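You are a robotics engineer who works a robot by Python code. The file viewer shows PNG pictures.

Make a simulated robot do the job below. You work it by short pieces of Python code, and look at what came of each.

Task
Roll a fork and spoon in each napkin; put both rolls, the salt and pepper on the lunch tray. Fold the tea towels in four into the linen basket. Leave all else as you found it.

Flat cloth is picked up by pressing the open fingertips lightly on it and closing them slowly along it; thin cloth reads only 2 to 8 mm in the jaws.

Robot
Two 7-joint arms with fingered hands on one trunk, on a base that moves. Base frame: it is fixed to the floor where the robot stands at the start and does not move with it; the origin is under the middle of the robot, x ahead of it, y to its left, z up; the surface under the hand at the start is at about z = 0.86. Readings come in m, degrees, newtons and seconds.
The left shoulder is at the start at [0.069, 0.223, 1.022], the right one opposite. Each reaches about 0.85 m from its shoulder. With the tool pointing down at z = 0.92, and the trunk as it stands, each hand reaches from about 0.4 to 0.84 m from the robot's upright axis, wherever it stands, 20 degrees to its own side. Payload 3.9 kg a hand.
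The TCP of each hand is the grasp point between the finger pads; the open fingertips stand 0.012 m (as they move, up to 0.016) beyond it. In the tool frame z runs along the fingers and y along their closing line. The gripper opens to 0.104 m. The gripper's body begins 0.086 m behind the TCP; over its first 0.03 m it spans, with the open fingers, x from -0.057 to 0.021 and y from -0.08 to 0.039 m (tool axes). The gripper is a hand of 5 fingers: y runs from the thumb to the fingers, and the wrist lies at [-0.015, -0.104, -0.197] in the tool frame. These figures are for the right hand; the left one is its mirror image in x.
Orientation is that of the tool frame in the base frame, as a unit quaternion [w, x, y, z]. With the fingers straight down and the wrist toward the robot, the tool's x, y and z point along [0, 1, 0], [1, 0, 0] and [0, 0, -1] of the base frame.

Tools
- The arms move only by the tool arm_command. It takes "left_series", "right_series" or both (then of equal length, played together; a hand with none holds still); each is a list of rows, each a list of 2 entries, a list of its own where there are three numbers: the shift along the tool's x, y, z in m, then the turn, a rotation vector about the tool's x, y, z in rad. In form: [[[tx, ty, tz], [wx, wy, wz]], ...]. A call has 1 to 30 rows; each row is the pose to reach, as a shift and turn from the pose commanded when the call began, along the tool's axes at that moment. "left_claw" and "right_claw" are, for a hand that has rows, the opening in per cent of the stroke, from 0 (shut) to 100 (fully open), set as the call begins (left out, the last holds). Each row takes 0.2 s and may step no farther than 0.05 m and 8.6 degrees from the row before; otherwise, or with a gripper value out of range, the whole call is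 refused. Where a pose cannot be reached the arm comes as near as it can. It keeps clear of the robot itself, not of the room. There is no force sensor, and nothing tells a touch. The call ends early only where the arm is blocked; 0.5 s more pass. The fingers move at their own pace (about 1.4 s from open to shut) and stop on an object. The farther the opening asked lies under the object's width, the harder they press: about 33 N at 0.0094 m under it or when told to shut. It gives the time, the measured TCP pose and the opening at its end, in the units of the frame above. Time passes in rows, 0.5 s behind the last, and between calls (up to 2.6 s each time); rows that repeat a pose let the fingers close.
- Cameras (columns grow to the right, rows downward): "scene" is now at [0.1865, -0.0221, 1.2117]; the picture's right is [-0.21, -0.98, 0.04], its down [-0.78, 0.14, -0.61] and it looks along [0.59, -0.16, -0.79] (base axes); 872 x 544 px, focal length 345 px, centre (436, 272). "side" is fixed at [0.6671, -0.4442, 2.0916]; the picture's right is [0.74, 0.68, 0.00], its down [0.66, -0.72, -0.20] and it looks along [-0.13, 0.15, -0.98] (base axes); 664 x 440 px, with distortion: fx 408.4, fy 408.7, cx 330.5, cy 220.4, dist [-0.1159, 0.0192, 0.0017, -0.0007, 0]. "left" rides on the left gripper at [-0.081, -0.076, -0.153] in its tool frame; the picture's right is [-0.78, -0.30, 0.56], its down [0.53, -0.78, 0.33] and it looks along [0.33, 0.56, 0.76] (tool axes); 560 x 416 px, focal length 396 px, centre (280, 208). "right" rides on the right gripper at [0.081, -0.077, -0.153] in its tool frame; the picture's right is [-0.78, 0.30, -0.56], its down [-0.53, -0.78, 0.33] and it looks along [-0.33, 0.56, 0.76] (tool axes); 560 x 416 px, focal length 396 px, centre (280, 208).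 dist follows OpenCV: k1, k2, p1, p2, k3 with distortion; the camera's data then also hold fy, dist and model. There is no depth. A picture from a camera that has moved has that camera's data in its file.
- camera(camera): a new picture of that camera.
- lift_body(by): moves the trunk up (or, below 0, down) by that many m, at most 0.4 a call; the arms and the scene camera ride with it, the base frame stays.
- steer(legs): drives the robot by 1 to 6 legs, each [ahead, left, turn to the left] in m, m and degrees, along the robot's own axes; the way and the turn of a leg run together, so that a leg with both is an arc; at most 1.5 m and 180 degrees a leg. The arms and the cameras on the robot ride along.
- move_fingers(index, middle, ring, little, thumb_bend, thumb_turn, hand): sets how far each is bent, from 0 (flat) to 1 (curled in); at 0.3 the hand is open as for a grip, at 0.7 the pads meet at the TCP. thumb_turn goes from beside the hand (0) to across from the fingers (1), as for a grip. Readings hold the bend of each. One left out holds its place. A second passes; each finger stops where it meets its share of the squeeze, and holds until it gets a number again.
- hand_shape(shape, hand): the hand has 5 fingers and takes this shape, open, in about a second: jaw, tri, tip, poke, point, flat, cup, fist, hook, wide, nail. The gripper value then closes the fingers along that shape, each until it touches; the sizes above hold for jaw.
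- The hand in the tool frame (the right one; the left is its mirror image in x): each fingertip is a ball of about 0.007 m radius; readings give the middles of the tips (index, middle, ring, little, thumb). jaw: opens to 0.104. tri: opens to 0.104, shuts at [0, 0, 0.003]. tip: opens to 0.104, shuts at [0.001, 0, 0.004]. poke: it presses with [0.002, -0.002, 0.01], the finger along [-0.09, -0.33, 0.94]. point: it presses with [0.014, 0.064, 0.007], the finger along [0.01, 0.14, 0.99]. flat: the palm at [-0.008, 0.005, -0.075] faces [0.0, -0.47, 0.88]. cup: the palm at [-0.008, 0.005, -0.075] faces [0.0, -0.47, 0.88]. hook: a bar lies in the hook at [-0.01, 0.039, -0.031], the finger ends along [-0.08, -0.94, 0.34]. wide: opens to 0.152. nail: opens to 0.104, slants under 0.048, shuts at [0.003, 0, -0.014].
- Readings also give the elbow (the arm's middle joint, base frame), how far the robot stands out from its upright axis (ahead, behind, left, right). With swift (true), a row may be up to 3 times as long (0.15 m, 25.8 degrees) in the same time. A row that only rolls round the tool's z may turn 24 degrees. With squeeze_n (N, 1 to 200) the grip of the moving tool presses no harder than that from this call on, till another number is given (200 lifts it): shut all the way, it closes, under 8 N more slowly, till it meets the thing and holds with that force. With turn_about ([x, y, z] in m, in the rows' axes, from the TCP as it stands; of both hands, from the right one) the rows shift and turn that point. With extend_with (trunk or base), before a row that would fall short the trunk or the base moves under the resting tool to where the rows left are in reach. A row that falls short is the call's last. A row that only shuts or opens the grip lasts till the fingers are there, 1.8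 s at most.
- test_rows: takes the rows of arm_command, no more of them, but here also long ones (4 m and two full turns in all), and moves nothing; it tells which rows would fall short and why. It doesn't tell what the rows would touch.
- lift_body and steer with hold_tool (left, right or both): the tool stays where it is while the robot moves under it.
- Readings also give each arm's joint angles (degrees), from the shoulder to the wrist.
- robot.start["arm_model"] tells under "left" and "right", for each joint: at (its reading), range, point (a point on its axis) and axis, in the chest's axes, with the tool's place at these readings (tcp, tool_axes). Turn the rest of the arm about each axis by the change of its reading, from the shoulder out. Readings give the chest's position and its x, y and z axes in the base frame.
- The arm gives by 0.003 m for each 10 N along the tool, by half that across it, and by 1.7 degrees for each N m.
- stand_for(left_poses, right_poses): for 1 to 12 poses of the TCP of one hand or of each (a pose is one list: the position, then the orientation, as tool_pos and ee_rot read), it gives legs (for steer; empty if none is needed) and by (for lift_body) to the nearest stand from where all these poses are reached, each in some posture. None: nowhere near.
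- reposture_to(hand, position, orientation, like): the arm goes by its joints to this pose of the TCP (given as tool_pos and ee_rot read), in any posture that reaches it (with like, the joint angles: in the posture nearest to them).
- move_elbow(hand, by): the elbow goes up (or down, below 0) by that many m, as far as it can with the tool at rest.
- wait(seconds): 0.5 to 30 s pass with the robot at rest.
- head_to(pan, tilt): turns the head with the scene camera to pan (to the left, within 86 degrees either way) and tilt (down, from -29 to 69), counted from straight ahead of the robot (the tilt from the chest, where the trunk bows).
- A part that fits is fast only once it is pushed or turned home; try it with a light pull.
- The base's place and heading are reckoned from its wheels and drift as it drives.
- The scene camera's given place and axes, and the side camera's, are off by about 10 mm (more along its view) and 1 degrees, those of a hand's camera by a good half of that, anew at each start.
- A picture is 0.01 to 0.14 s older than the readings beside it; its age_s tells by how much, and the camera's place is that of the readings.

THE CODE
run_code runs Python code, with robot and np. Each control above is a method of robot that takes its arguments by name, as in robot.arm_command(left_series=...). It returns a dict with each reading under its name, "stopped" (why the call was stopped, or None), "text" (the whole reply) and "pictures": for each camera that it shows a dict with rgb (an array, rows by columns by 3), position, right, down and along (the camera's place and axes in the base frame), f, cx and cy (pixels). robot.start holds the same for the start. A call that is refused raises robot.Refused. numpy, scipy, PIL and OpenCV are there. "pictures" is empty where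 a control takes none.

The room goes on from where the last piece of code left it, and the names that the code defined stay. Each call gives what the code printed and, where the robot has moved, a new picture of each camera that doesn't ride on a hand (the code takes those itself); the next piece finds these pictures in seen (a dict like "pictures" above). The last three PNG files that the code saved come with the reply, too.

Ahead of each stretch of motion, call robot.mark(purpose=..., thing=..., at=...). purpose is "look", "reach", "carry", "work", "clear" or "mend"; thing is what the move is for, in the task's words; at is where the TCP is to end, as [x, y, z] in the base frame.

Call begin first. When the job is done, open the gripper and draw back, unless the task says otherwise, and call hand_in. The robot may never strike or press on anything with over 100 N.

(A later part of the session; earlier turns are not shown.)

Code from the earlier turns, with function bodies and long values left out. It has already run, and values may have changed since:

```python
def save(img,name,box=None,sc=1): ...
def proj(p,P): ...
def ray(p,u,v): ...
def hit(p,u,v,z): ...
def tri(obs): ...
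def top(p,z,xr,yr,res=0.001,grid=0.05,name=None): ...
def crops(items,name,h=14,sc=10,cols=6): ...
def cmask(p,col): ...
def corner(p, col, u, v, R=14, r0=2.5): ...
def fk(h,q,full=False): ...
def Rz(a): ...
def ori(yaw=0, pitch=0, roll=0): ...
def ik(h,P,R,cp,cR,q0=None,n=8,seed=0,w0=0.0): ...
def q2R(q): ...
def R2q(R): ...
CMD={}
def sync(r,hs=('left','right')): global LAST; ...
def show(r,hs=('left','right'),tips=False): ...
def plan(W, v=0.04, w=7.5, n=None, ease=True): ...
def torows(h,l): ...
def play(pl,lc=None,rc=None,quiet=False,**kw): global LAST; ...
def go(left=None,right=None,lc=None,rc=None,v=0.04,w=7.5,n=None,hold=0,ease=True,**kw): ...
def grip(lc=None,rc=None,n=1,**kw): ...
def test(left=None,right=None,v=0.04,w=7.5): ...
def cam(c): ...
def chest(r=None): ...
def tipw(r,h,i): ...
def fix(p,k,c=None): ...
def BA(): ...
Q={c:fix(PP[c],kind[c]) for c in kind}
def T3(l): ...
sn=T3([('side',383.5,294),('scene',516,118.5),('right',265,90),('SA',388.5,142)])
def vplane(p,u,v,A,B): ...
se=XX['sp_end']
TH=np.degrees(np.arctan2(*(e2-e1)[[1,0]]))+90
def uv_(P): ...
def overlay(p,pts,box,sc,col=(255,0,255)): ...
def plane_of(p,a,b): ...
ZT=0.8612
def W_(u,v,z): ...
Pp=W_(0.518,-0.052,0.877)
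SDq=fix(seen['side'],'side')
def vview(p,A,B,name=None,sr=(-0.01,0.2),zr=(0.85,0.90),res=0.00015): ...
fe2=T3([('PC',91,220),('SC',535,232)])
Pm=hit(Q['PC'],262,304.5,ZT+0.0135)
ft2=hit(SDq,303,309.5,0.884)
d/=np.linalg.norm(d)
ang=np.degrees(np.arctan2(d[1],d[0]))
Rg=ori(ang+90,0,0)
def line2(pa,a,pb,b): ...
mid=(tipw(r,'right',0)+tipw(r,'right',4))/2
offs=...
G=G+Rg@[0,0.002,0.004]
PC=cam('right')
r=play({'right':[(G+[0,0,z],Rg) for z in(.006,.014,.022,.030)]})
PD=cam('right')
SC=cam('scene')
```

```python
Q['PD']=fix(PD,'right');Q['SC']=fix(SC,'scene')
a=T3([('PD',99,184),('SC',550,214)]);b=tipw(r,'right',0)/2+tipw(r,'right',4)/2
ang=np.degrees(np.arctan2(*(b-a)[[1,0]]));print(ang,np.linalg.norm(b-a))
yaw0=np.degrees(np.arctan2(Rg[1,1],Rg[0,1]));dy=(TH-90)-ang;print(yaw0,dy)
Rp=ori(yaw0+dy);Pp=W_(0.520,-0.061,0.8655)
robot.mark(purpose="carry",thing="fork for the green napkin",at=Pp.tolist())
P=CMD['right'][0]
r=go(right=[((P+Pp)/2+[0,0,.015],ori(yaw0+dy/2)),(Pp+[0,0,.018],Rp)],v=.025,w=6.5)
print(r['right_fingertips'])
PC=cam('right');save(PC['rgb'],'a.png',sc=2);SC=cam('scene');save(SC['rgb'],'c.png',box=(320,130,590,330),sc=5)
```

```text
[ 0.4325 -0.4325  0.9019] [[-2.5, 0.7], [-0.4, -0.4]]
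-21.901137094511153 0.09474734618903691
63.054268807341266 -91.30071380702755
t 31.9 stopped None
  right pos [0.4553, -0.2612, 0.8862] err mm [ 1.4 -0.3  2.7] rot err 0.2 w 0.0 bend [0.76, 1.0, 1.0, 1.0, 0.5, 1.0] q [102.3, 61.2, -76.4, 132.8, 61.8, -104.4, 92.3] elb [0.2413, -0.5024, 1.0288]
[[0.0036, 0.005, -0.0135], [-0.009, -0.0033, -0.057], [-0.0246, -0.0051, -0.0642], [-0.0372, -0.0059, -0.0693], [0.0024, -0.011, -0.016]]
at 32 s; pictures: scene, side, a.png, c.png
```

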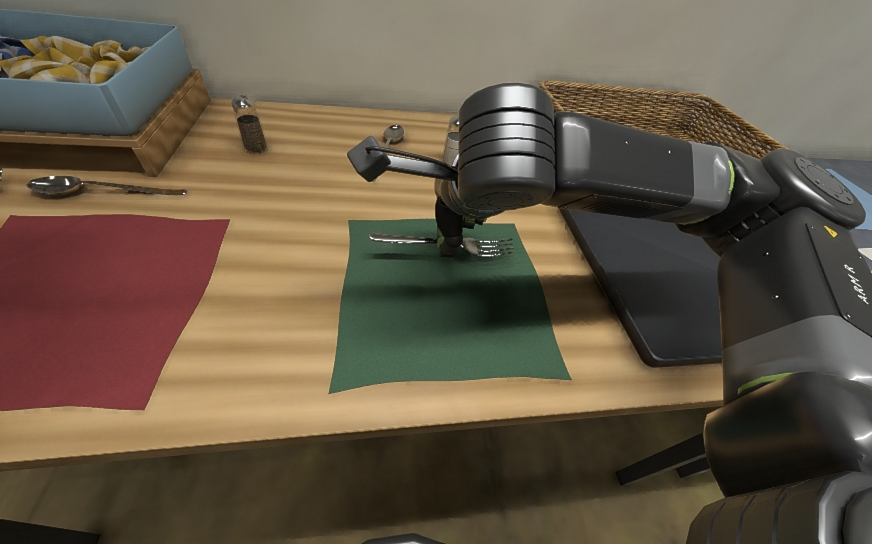

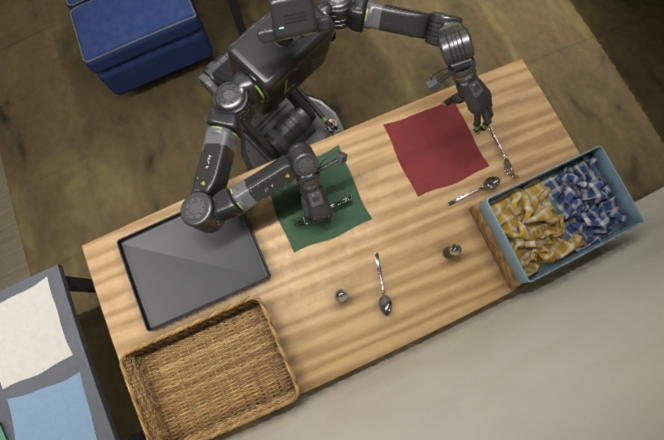

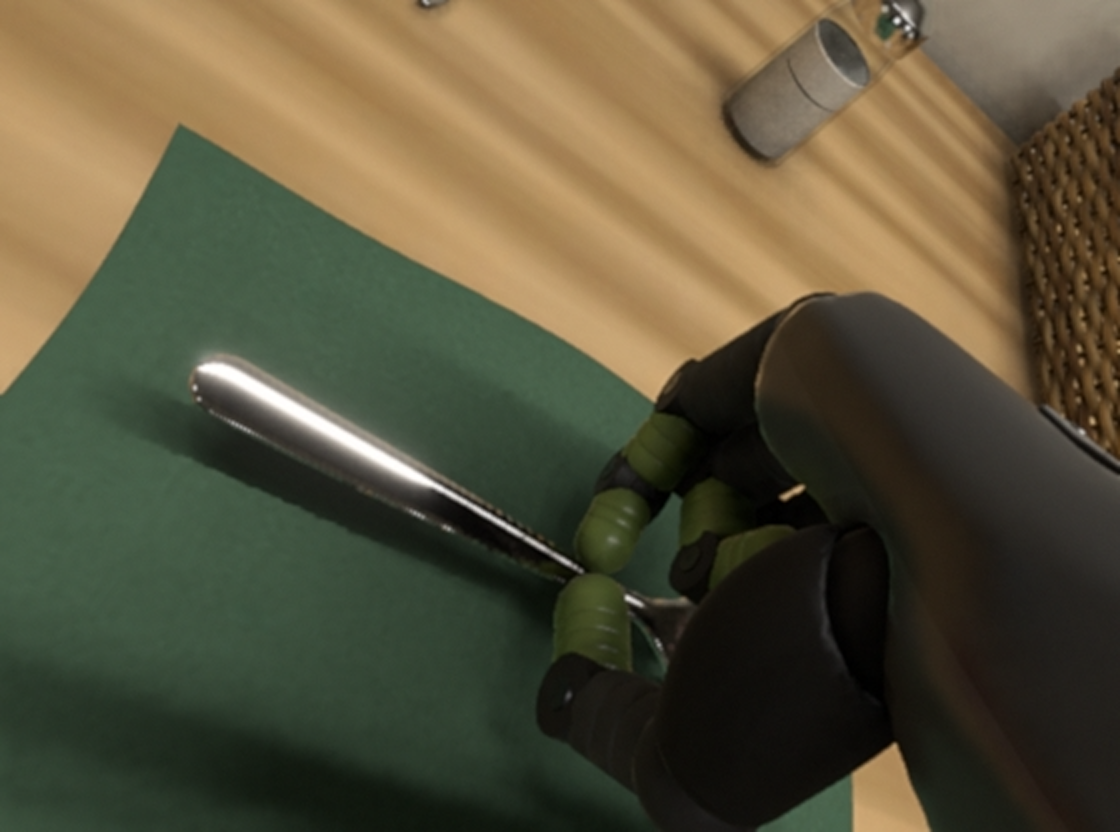

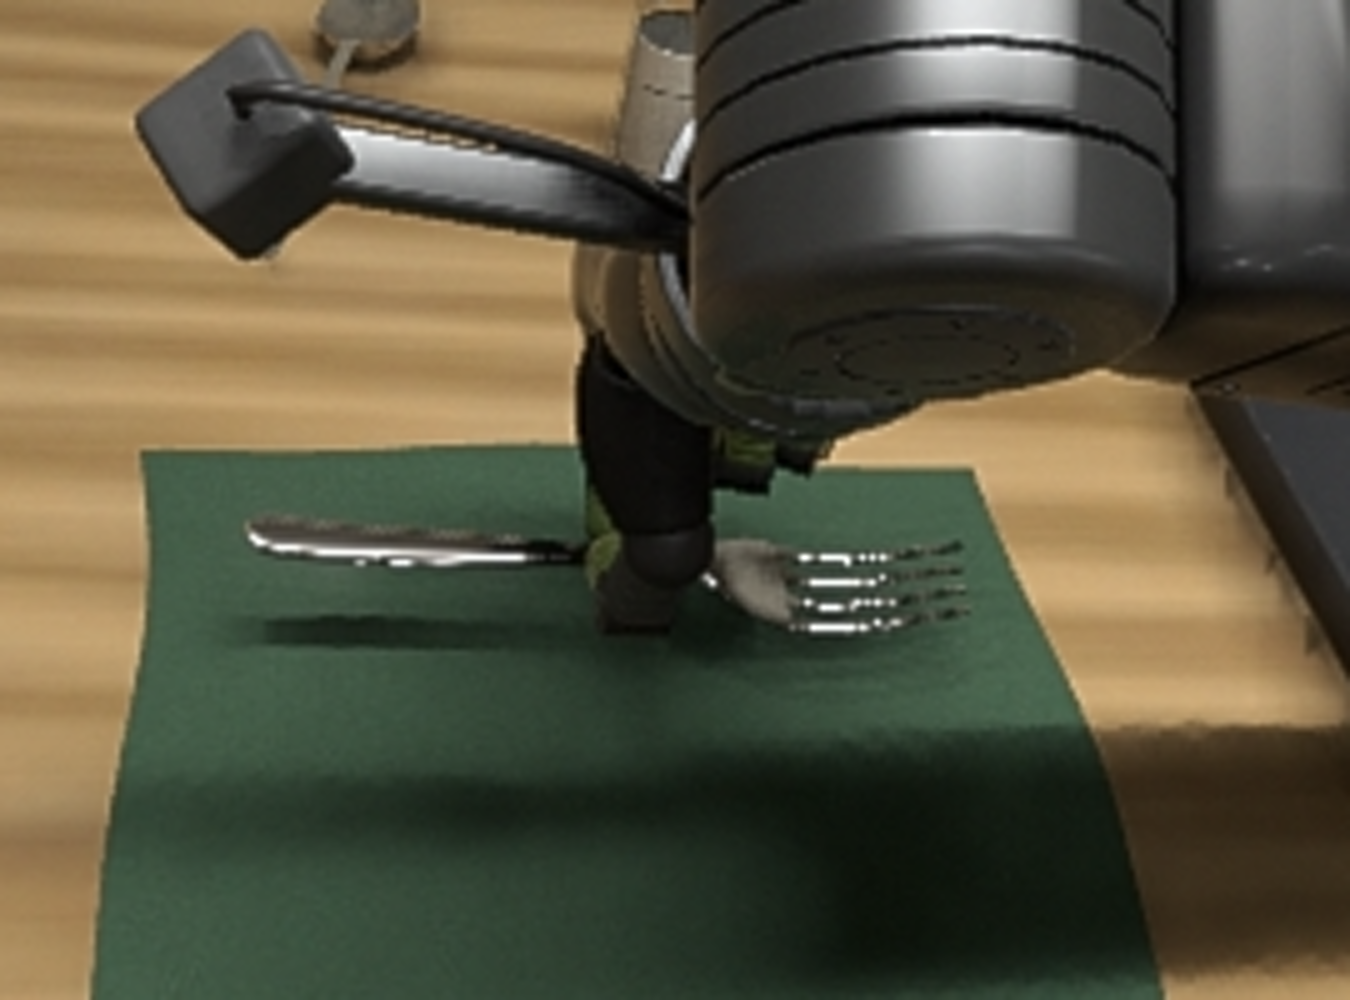

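```python
Pp=W_(0.520,-0.061,0.8635)
r=go(right=[(Pp,Rp)],v=0.008)
robot.mark(purpose="clear",thing="fork for the green napkin",at=(Pp+[0,0,.03]).tolist())
r=grip(rc=21)
salt=T3([('side',341,295.5),('scene',597.5,106),('PA',336,292)]);print(hit(Q['scene'],581,151,ZT))
ds=(sn-se)*[1,1,0];ds/=np.linalg.norm(ds);angs=np.degrees(np.arctan2(ds[1],ds[0]))
Rs=ori(angs+90,0,-10);Gs=se+ds*0.108;Gs[2]=0.8765;Gs=Gs-Rs@[0.003,0,-0.014];print(Gs)
robot.mark(purpose="reach",thing="spoon for the green napkin",at=Gs.tolist())
W=[(Pp+[0,0,.035],Rp),((Pp+Gs)/2+[0,0.01,.075],ori(10,0,-5)),(Gs+[0,0,.035],Rs)]
r=go(right=W,v=[.018,.04,.04],w=7.8)
PC=cam('right');save(PC['rgb'],'a.png',sc=2);SC=cam('scene');save(SC['rgb'],'c.png',box=(320,60,590,300),sc=5)
```

```text
t 33.1 stopped None
  right pos [0.456, -0.2613, 0.8659] err mm [ 2.1 -0.4  2.4] rot err 0.1 w 0.0 bend [0.76, 1.0, 1.0, 1.0, 1.0, 1.0] q [99.7, 61.6, -77.7, 133.3, 58.8, -102.7, 93.1] elb [0.2415, -0.502, 1.0201]
t 34.6 stopped None
  right pos [0.4552, -0.2603, 0.8658] err mm [1.3 0.6 2.3] rot err 0.0 w 0.0216 bend [0.71, 0.93, 0.97, 0.98, 0.5, 1.0] q [99.6, 61.6, -77.8, 133.3, 58.6, -102.6, 93.2] elb [0.2415, -0.502, 1.0201]
[ 0.6605 -0.4086  0.9412] [[0.4, -0.9], [-0.6, 0.9], [2.5, 3.1]]
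[ 0.66091719 -0.41553137  0.8612    ]
[ 0.74041448 -0.31369911  0.86323364]
t 38.1 stopped None
  right pos [0.7413, -0.3143, 0.8983] err mm [ 0.9 -0.6  0.1] rot err 0.2 w 0.0216 bend [0.71, 0.93, 0.95, 0.96, 0.5, 1.0] q [102.2, 30.0, -65.5, 33.6, 92.4, -72.8, -54.5] elb [0.3619, -0.373, 1.0318]
at 38 s; pictures: scene, side, a.png, c.png
```

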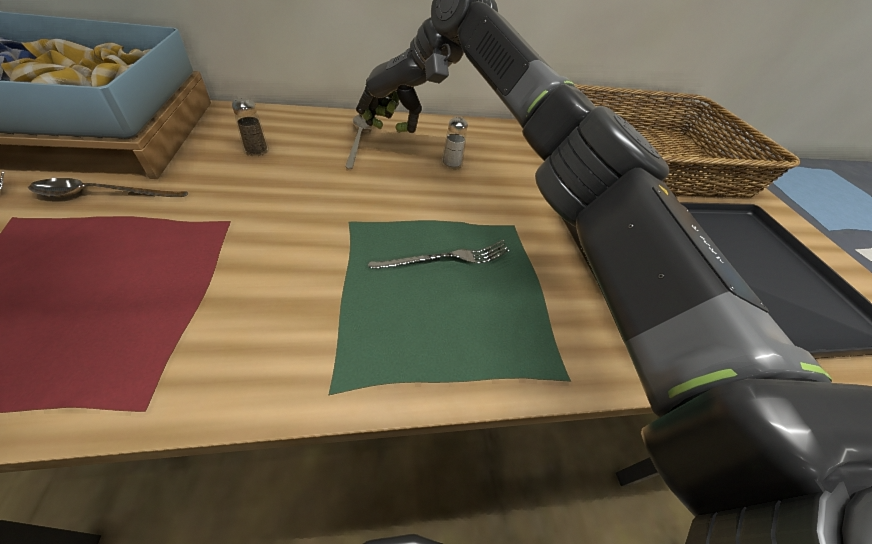

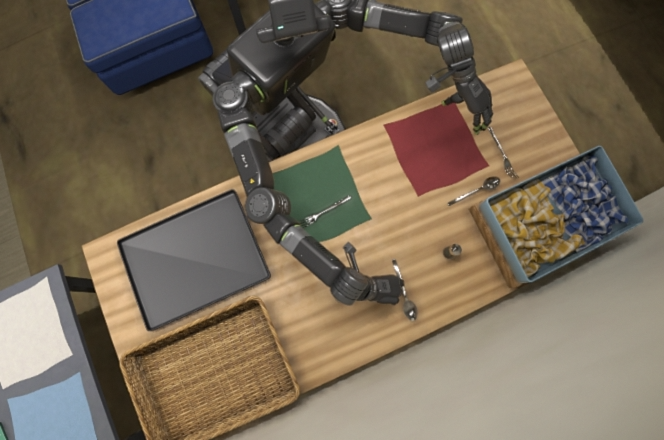

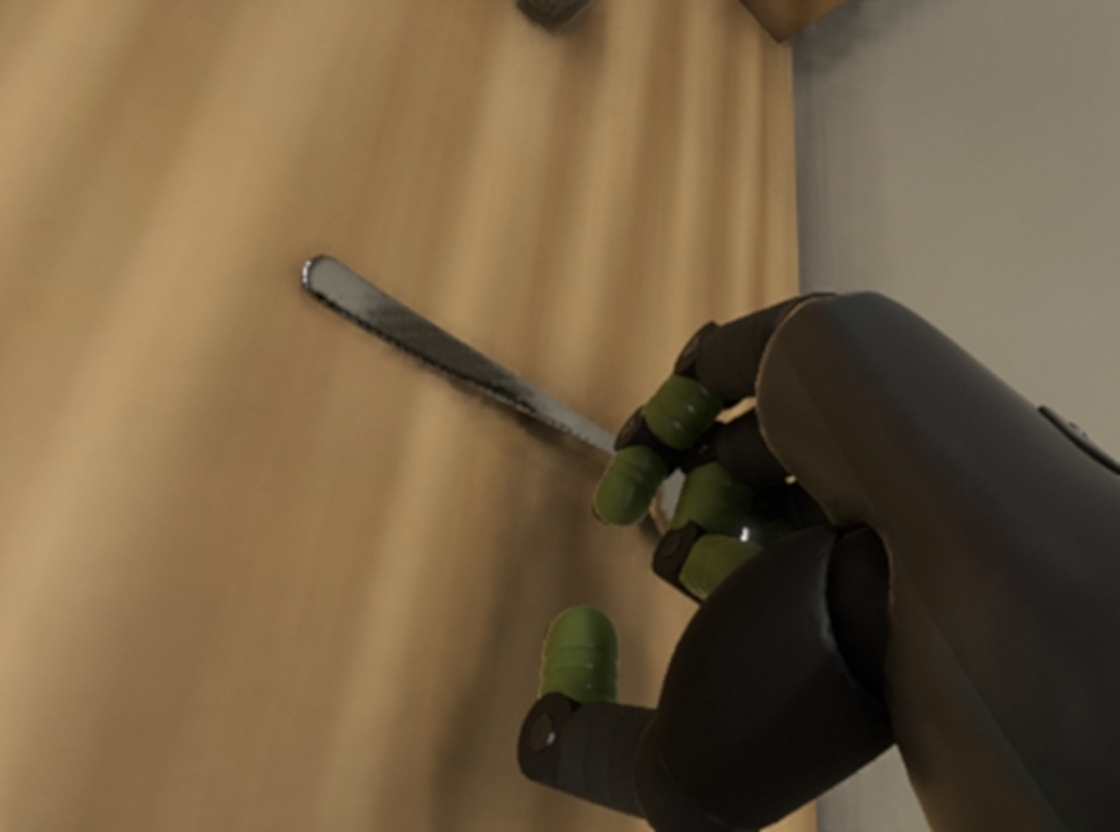

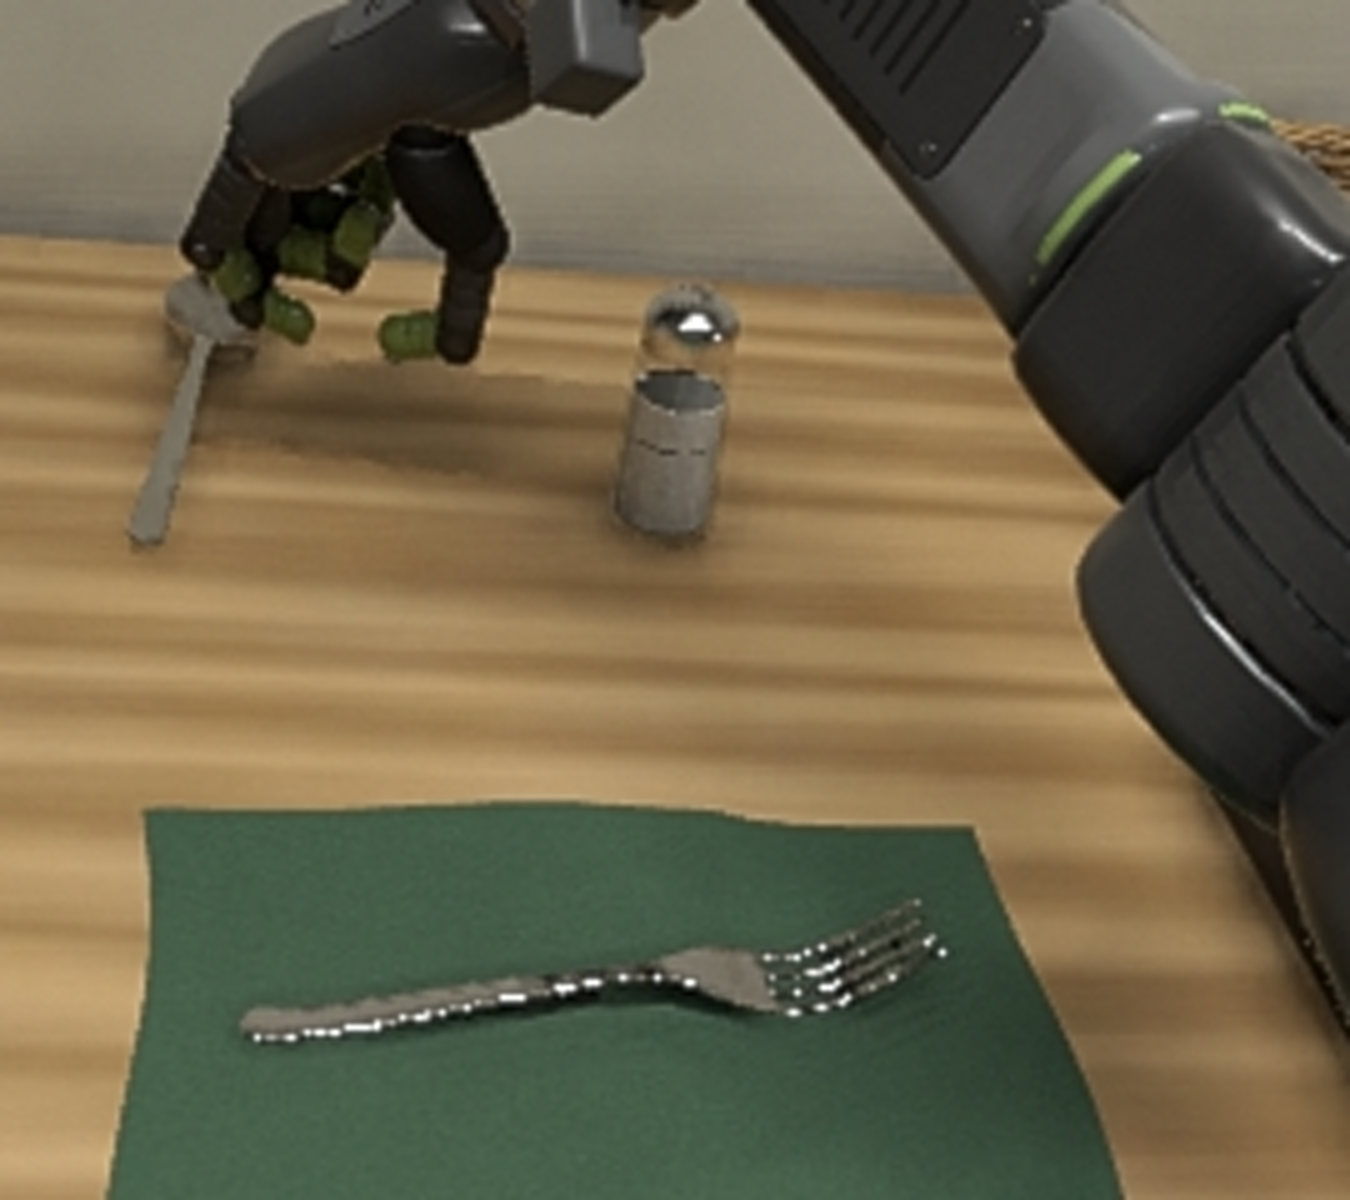

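```python
print(r['text'])
Q['PC']=fix(PC,'right');Q['SC']=fix(SC,'scene');Q['SD']=fix(seen['side'],'side')
se2=T3([('PC',151.5,136),('SC',349,168.5),('SD',394,260)])
sn2=T3([('SC',360,127),('SD',408,301)])
print(hit(Q['PC'],305,223,0.875))
save(Q['SD']['rgb'],'a.png',box=(320,230,440,340),sc=8)
```

```text
time: 38.1
left_tool_pos: [0.5827, 0.1624, 1.071]
left_ee_rot: [-0.001, 0.707, 0.707, 0.0]
left_width: 0.1036
left_shape: jaw
left_bend: [0.3, 0.3, 0.3, 0.3, 0.3, 0.97]
left_fingertips: [[-0.0053, 0.0582, 0.0031], [0.0116, 0.0595, 0.004], [0.0282, 0.0604, -0.0011], [0.0433, 0.0572, -0.0191], [0.0004, -0.0589, 0.0025]]
left_joint angles: [105.5, 27.5, -46.7, 89.1, 57.7, -112.5, 43.6]
left_elbow: [0.3636, 0.3611, 1.0564]
right_tool_pos: [0.7413, -0.3143, 0.8983]
right_ee_rot: [0.083, 0.327, 0.941, -0.027]
right_width: 0.0216
right_shape: nail
right_bend: [0.71, 0.93, 0.95, 0.96, 0.5, 1.0]
right_fingertips: [[0.003, 0.0197, -0.0132], [-0.0095, -0.0036, -0.047], [-0.0255, -0.007, -0.0558], [-0.0353, -0.0085, -0.062], [0.003, -0.0192, -0.0151]]
right_joint angles: [102.2, 30.0, -65.5, 33.6, 92.4, -72.8, -54.5]
right_elbow: [0.3619, -0.373, 1.0318]
right joints allow a turn about the tool's z of: [140.0, 0.0]
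trunk travel left (down, up): [-0.15, 0.241]
robot x, y, heading: [-0.0006, 0.0017, 0.2]
stands out: [0.792, 0.431, 0.441, 0.446]
chest position: [0.0322, -0.0003, 1.0311]
chest axes: [[0.9784, 0.0001, -0.2068], [0.0, 1.0, 0.0007], [0.2068, -0.0007, 0.9784]]
head pan, tilt: [-30.0, 38.0]
[ 0.7061 -0.2237  0.8622] [[8.0, 0.8], [-0.4, 1.1], [-0.8, -0.6]]
[ 0.8179 -0.2896  0.8769] [[-0.3, -0.1], [-0.2, 0.1]]
[ 0.79092758 -0.277423    0.875     ]
at 38 s; pictures: a.png
```

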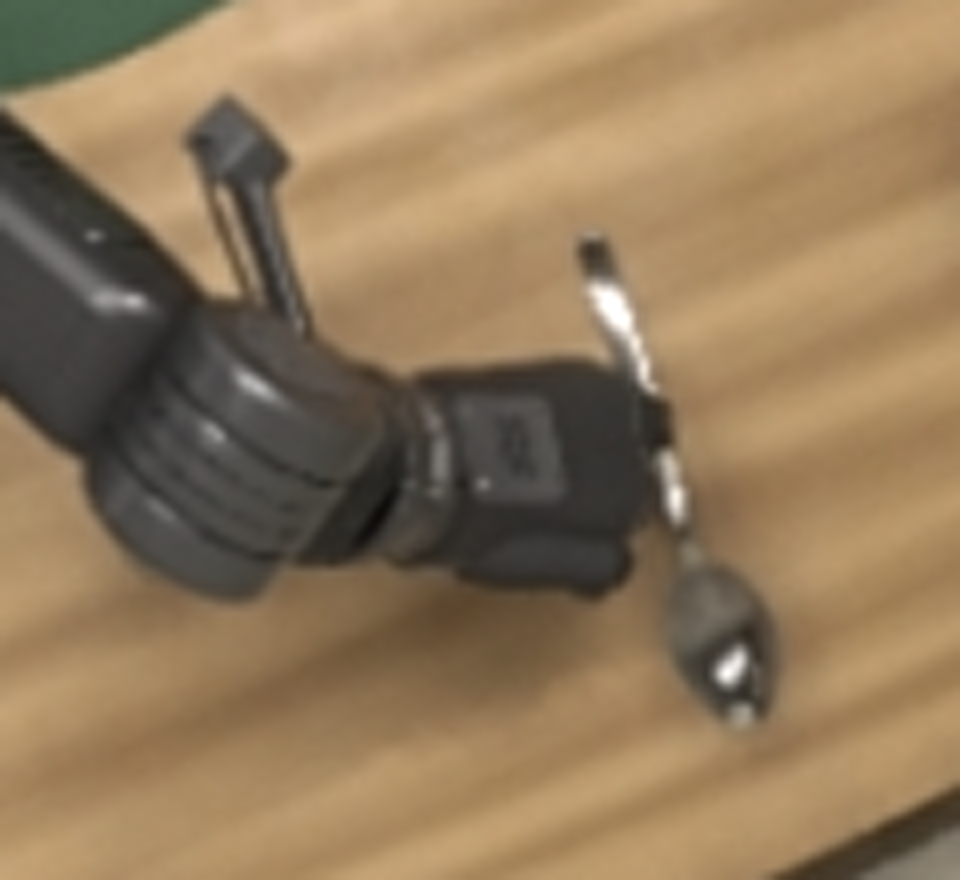

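```python
ds=(sn2-se2)*[1,1,0];ds/=np.linalg.norm(ds);angs=np.degrees(np.arctan2(ds[1],ds[0]));print(angs)
for ro,dyaw in[(-10,0),(-16,-6),(-22,-6)]:
    Rs=ori(angs+90+dyaw,0,ro);Gs=se2+ds*0.106;Gs[2]=0.876;Gs=Gs-Rs@[0.003,0,-0.014];print(Gs)
    test(right=[(Gs+[0,0,.035],Rs),(Gs,Rs)])
Rs=ori(angs+90,0,-10);Gs=se2+ds*0.106;Gs[2]=0.876;Gs=Gs-Rs@[0.003,0,-0.014]
print(robot.stand_for(right_poses=[Gs.tolist()+R2q(Rs),Pp.tolist()+R2q(ori(TH,0,-10))])['text'])
```

```text
-30.50384921527352
[ 0.80208058 -0.28027905  0.86273364]
right hand would fall short: row 1, 2, 3, 4 (row 1: the arm is stretched; short by 0.009 m and 1.0 degrees; no clear posture reaches the last pose from here; it does with the base 0.1 m ahead and 0.0 to the left; it does with the tool turned by [-15.0, -26.0, 0.0] degrees about the base axes; with extend_with the robot looks for a place from which the rows are in reach)
right fingertips at the last pose, as now bent (base frame): [[0.807, -0.261, 0.876], [0.801, -0.284, 0.912], [0.812, -0.294, 0.922], [0.819, -0.299, 0.931], [0.788, -0.294, 0.878]]
[ 0.80286036 -0.28155647  0.86336925]
right hand would fall short: row 2, 3, 4 (row 2: the arm is stretched; short by 0.038 m and 3.0 degrees; the last pose is in reach with the trunk moved by -0.05 m; with extend_with the robot looks for a place from which the rows are in reach)
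right fingertips at the last pose, as now bent (base frame): [[0.809, -0.262, 0.876], [0.797, -0.282, 0.912], [0.806, -0.292, 0.924], [0.812, -0.298, 0.934], [0.786, -0.292, 0.878]]
[ 0.80389193 -0.2823199   0.86414325]
right hand would fall short: row 2, 3, 4 (row 2: the arm is stretched; short by 0.026 m and 4.0 degrees; the last pose is in reach with the trunk moved by -0.05 m; with extend_with the robot looks for a place from which the rows are in reach)
right fingertips at the last pose, as now bent (base frame): [[0.809, -0.262, 0.876], [0.794, -0.28, 0.912], [0.802, -0.289, 0.926], [0.807, -0.295, 0.936], [0.786, -0.292, 0.878]]
legs: [[0.225, -0.075, 0.0]]
by: 0.2
at 38 s; pictures: scene, side
```

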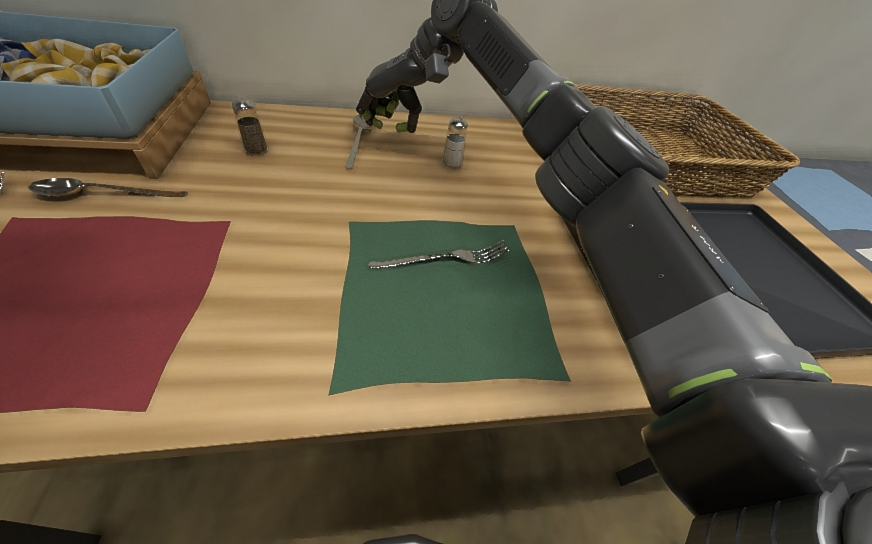

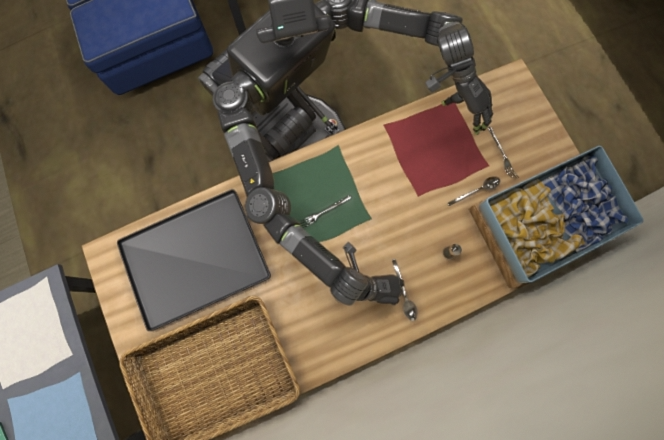

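```python
robot.mark(purpose="reach",thing="spoon for the green napkin",at=Gs.tolist())
r=robot.steer(legs=[[0.064,0.03,0]]);sync(r);show(r);print(r['robot x, y, heading'])
PC=cam('right');save(PC['rgb'],'a.png',sc=2);SC=cam('scene');save(SC['rgb'],'c.png',box=(310,90,450,210),sc=8)
```

```text
t 39.8 stopped None
  left pos [0.6469, 0.1941, 1.0719] err mm [0. 0. 0.] rot err 0.0 w 0.1037 bend [0.3, 0.3, 0.3, 0.3, 0.3, 0.97] q [105.5, 27.5, -46.6, 89.2, 57.7, -112.5, 43.6] elb [0.4275, 0.3943, 1.0577]
  right pos [0.8067, -0.2817, 0.9004] err mm [0. 0. 0.] rot err 0.0 w 0.0216 bend [0.71, 0.93, 0.95, 0.96, 0.5, 1.0] q [102.2, 30.1, -65.5, 33.9, 92.3, -72.8, -54.2] elb [0.424, -0.3368, 1.0319]
[0.0661, 0.0305, -0.0]
at 40 s; pictures: scene, side, a.png, c.png
```

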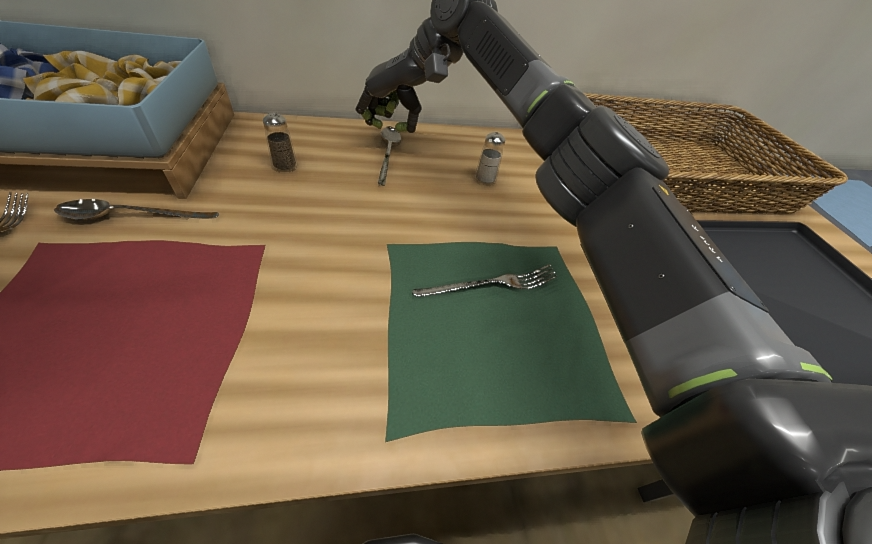

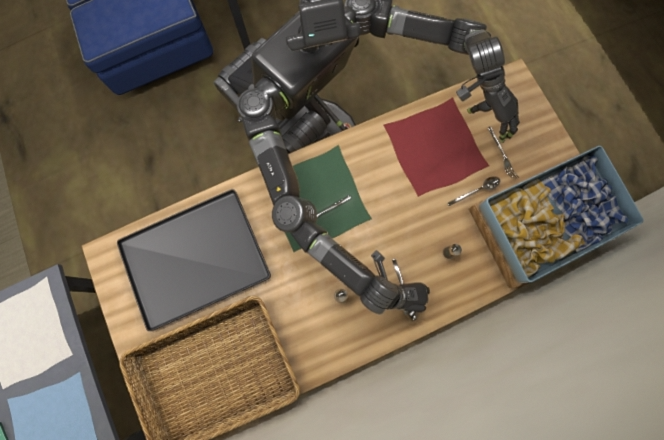

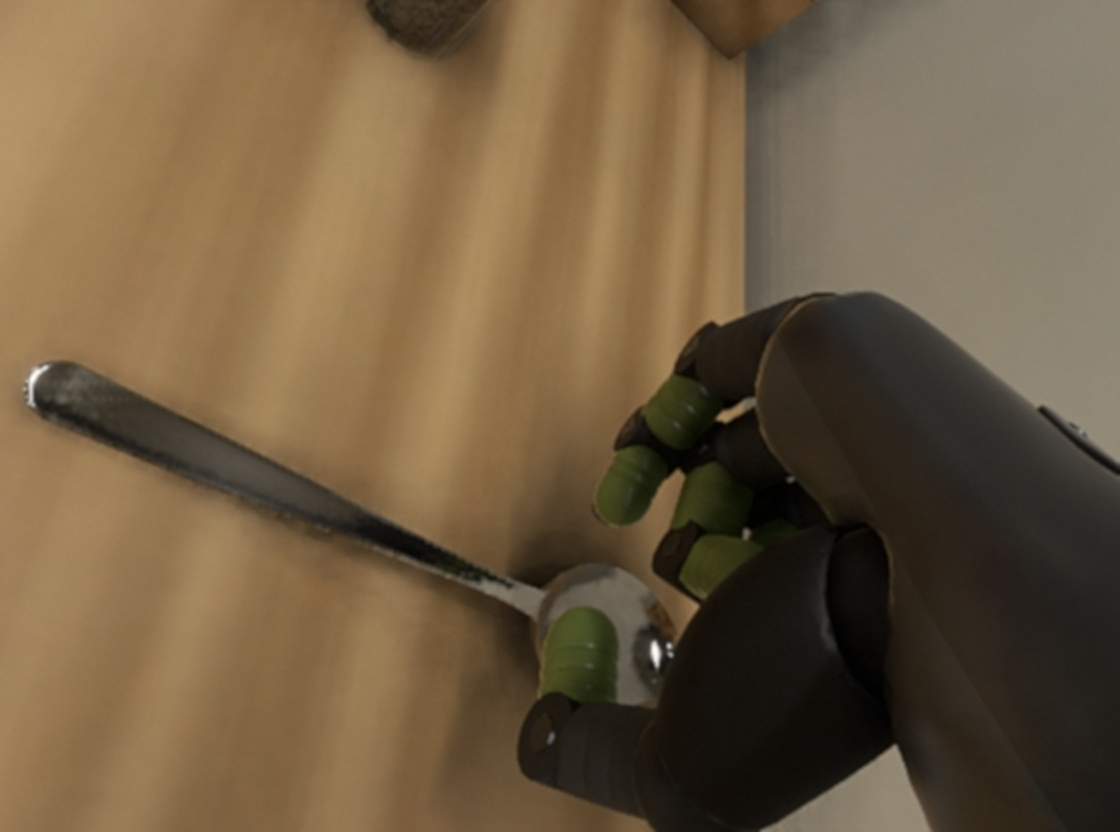

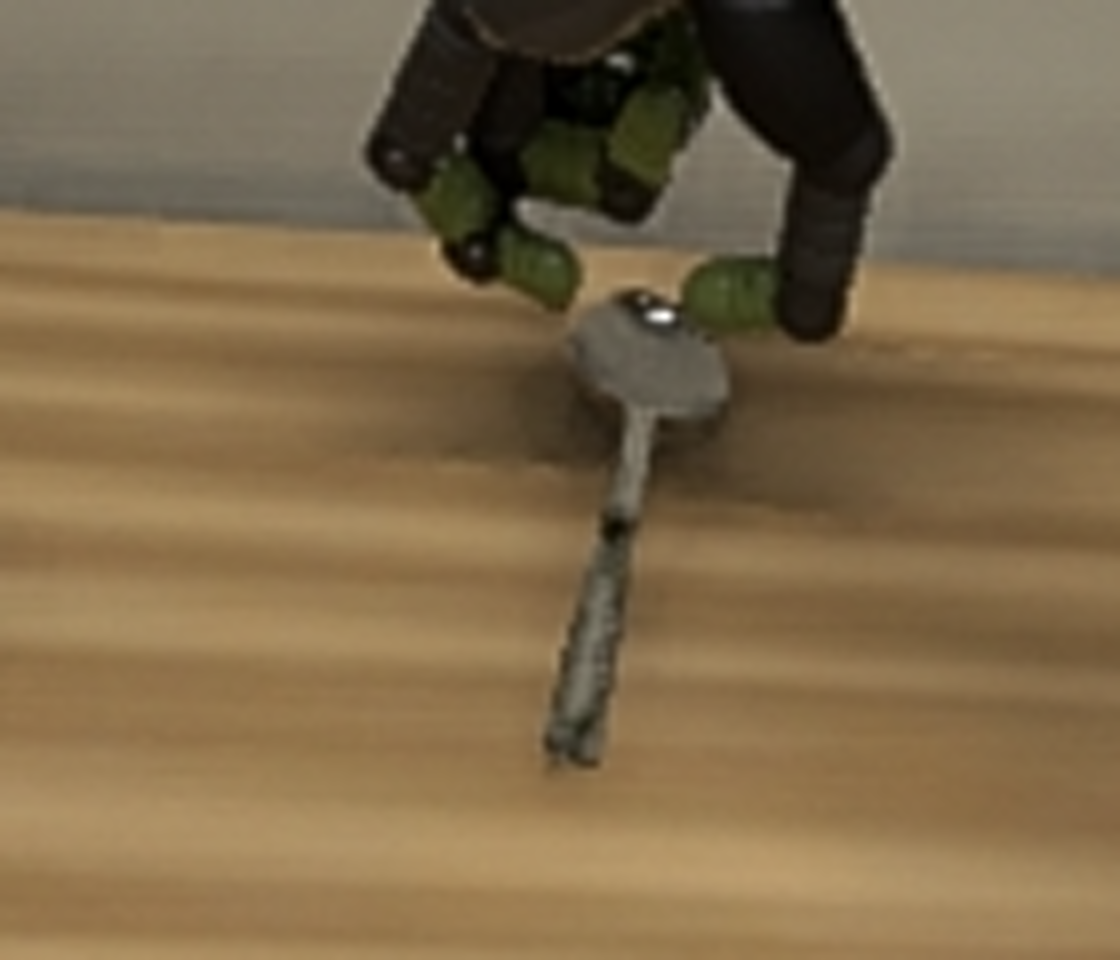

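```python
Q['PC']=fix(PC,'right');Q['SC']=fix(SC,'scene')
tips={'PC':[(311.5,249.5),(290,321)],'SC':[(378.3,124),(399.5,126.3)]}
offs={c:np.mean([proj(Q[c],tipw(r,'right',i))-uv for i,uv in zip((0,4),l)],0) for c,l in tips.items()};print(offs)
for k in(0,1):
    a=T3([('PC',*(np.array([12,193.5])+k*offs['PC'])),('SC',*(np.array([381.3,185.3])+k*offs['SC']))])
    b=T3([('PC',*(np.array([269,302])+k*offs['PC'])),('SC',*(np.array([389.6,140.3])+k*offs['SC']))])
    print(np.linalg.norm(b-a),np.degrees(np.arctan2(*(b-a)[[1,0]])))
```

```text
{'PC': array([ 2.69181312, -3.94104342]), 'SC': array([-2.13152716,  0.95931786])}
[ 0.7037 -0.2241  0.8658] [[0.9, -1.0], [0.3, 0.1]]
[ 0.8071 -0.2868  0.883 ] [[0.5, -0.6], [0.2, 0.1]]
0.12217621976027997 -31.239090219918168
[ 0.7055 -0.2214  0.8631] [[1.6, -1.8], [0.5, 0.2]]
[ 0.8143 -0.2857  0.8776] [[0.4, -0.5], [0.1, 0.1]]
0.12721738411941877 -30.602611085896687
at 40 s; pictures: none, as the robot has not moved
```

```python
ds=(b-a)*[1,1,0];ds/=np.linalg.norm(ds);angs=np.degrees(np.arctan2(ds[1],ds[0]))
Rs=ori(angs+90-3,0,-10);Gs=a+ds*0.107;Gs[2]=0.878;Gs=Gs-Rs@[0.003,0,-0.014];print(Gs)
r=go(right=[(Gs+[0,0,.016],Rs),(Gs,Rs)],v=0.012)
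print([tipw(r,'right',i).round(4) for i in (0,4)])
PC=cam('right');save(PC['rgb'],'a.png',box=(100,150,400,400),sc=4);SC=cam('scene');save(SC['rgb'],'c.png',box=(350,110,430,200),sc=10)
```

```text
[ 0.80212171 -0.27884789  0.86473364]
t 41.0 stopped None
  right pos [0.8014, -0.2777, 0.8635] err mm [-0.7  1.1 -1.2] rot err 0.1 w 0.0216 bend [0.71, 0.93, 0.95, 0.96, 0.5, 1.0] q [98.1, 30.3, -63.7, 34.3, 93.6, -72.2, -60.1] elb [0.4268, -0.3421, 1.0158]
[array([ 0.808 , -0.2584,  0.876 ]), array([ 0.7861, -0.2906,  0.8778])]
at 41 s; pictures: scene, side, a.png, c.png
```

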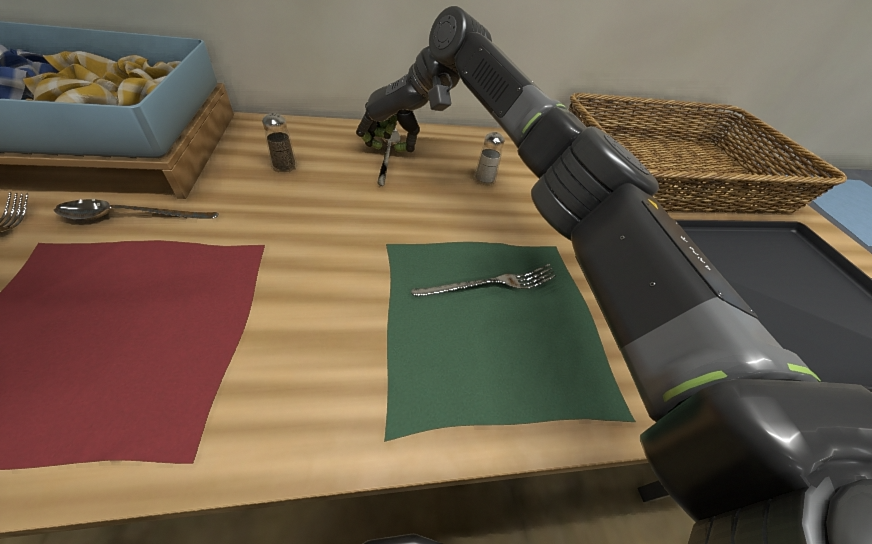

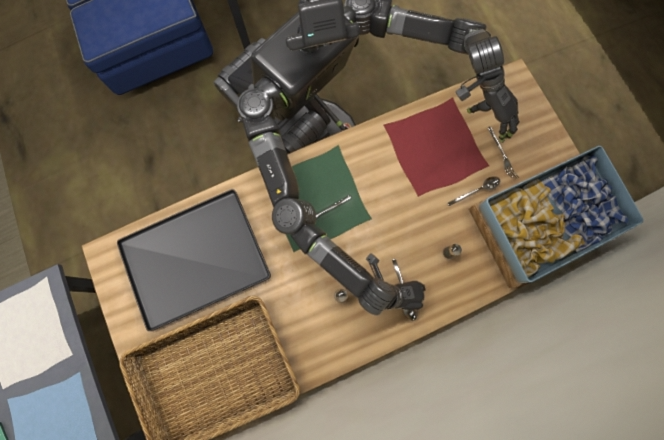

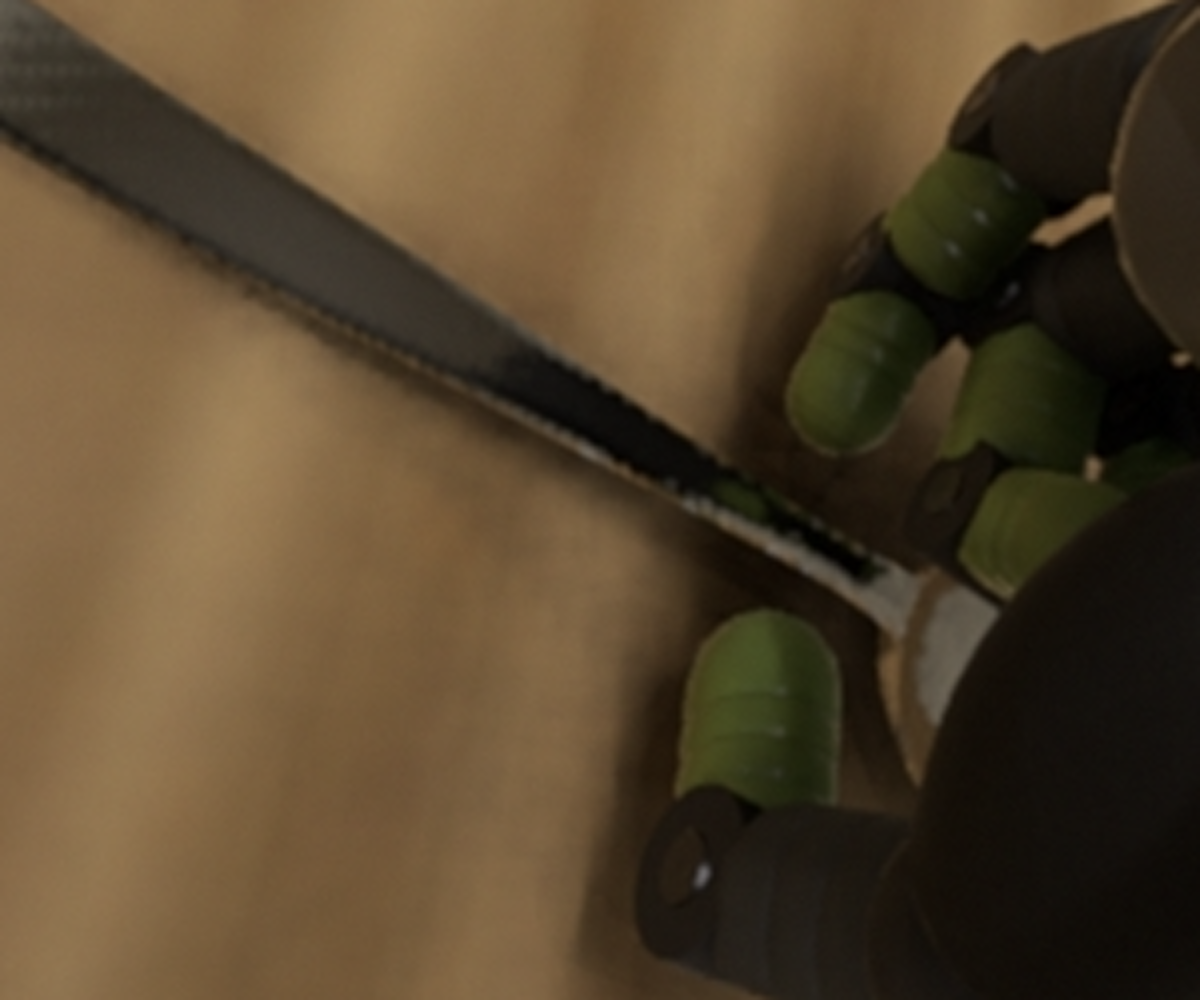

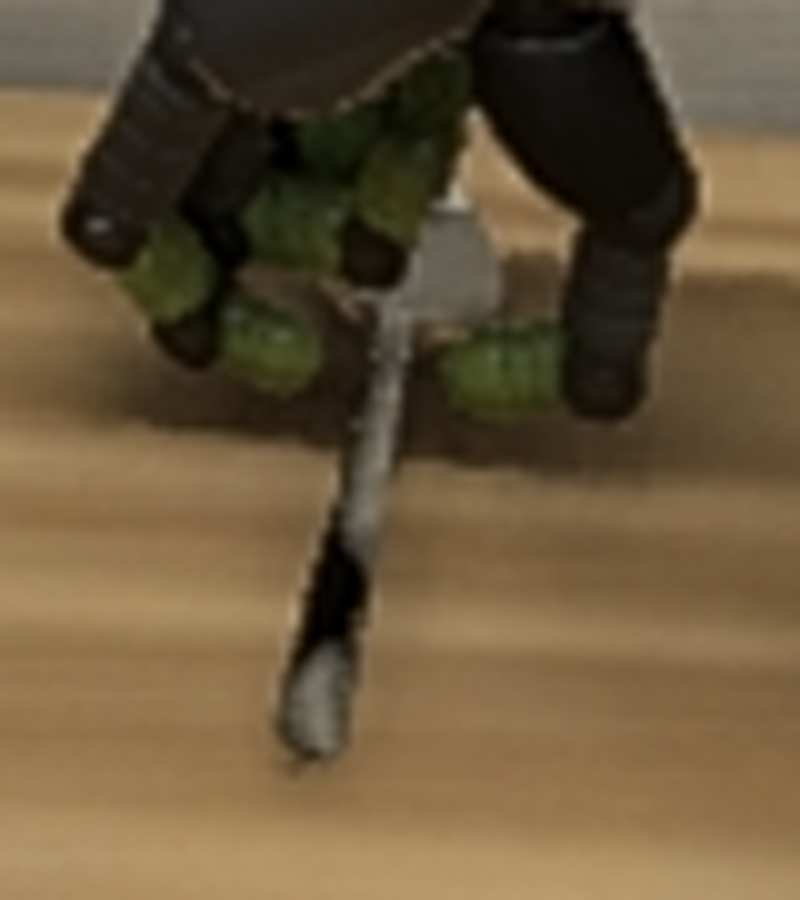

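```python
Gs=Gs+[0,0,0.002]+Rs@[0,-0.002,0]
r=play({'right':[(Gs,Rs)]},quiet=True)
r=grip(rc=0,squeeze_n=5);print(r['right_fingertips'])
PC=cam('right');save(PC['rgb'],'a.png',box=(50,150,400,400),sc=3)
robot.mark(purpose="carry",thing="spoon for the green napkin",at=W_(0.52,-0.06,0.875).tolist())
r=play({'right':[(Gs+[0,0,z],Rs) for z in(.006,.014,.022,.030)]});print(r['right_fingertips'])
PD=cam('right');save(PD['rgb'],'b.png',box=(50,150,400,400),sc=3);SC=cam('scene');save(SC['rgb'],'c.png',box=(350,100,430,200),sc=9)
```

```text
t 43.4 stopped None
  right pos [0.8009, -0.28, 0.8661] err mm [-0.1  0.5 -0.6] rot err 0.1 w 0.0 bend [0.76, 0.97, 0.99, 1.0, 0.5, 1.0] q [98.3, 30.6, -63.7, 34.6, 93.6, -72.5, -60.0] elb [0.4252, -0.3449, 1.0149]
[[0.0051, 0.0043, -0.0133], [-0.0078, -0.003, -0.0542], [-0.0254, -0.0064, -0.0609], [-0.0366, -0.0083, -0.0671], [0.0029, -0.0106, -0.015]]
t 44.6 stopped None
  right pos [0.8024, -0.2787, 0.8966] err mm [ 1.4  1.8 -0.1] rot err 0.1 w 0.0 bend [0.76, 0.99, 1.0, 1.0, 0.5, 1.0] q [101.6, 29.5, -63.1, 32.3, 92.9, -75.4, -59.8] elb [0.4285, -0.34, 1.0334]
[[0.0041, 0.0042, -0.0139], [-0.0078, -0.0033, -0.0572], [-0.0256, -0.0045, -0.0638], [-0.0362, -0.0072, -0.0686], [0.0019, -0.0108, -0.0148]]
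at 45 s; pictures: scene, side, a.png, b.png, c.png
```

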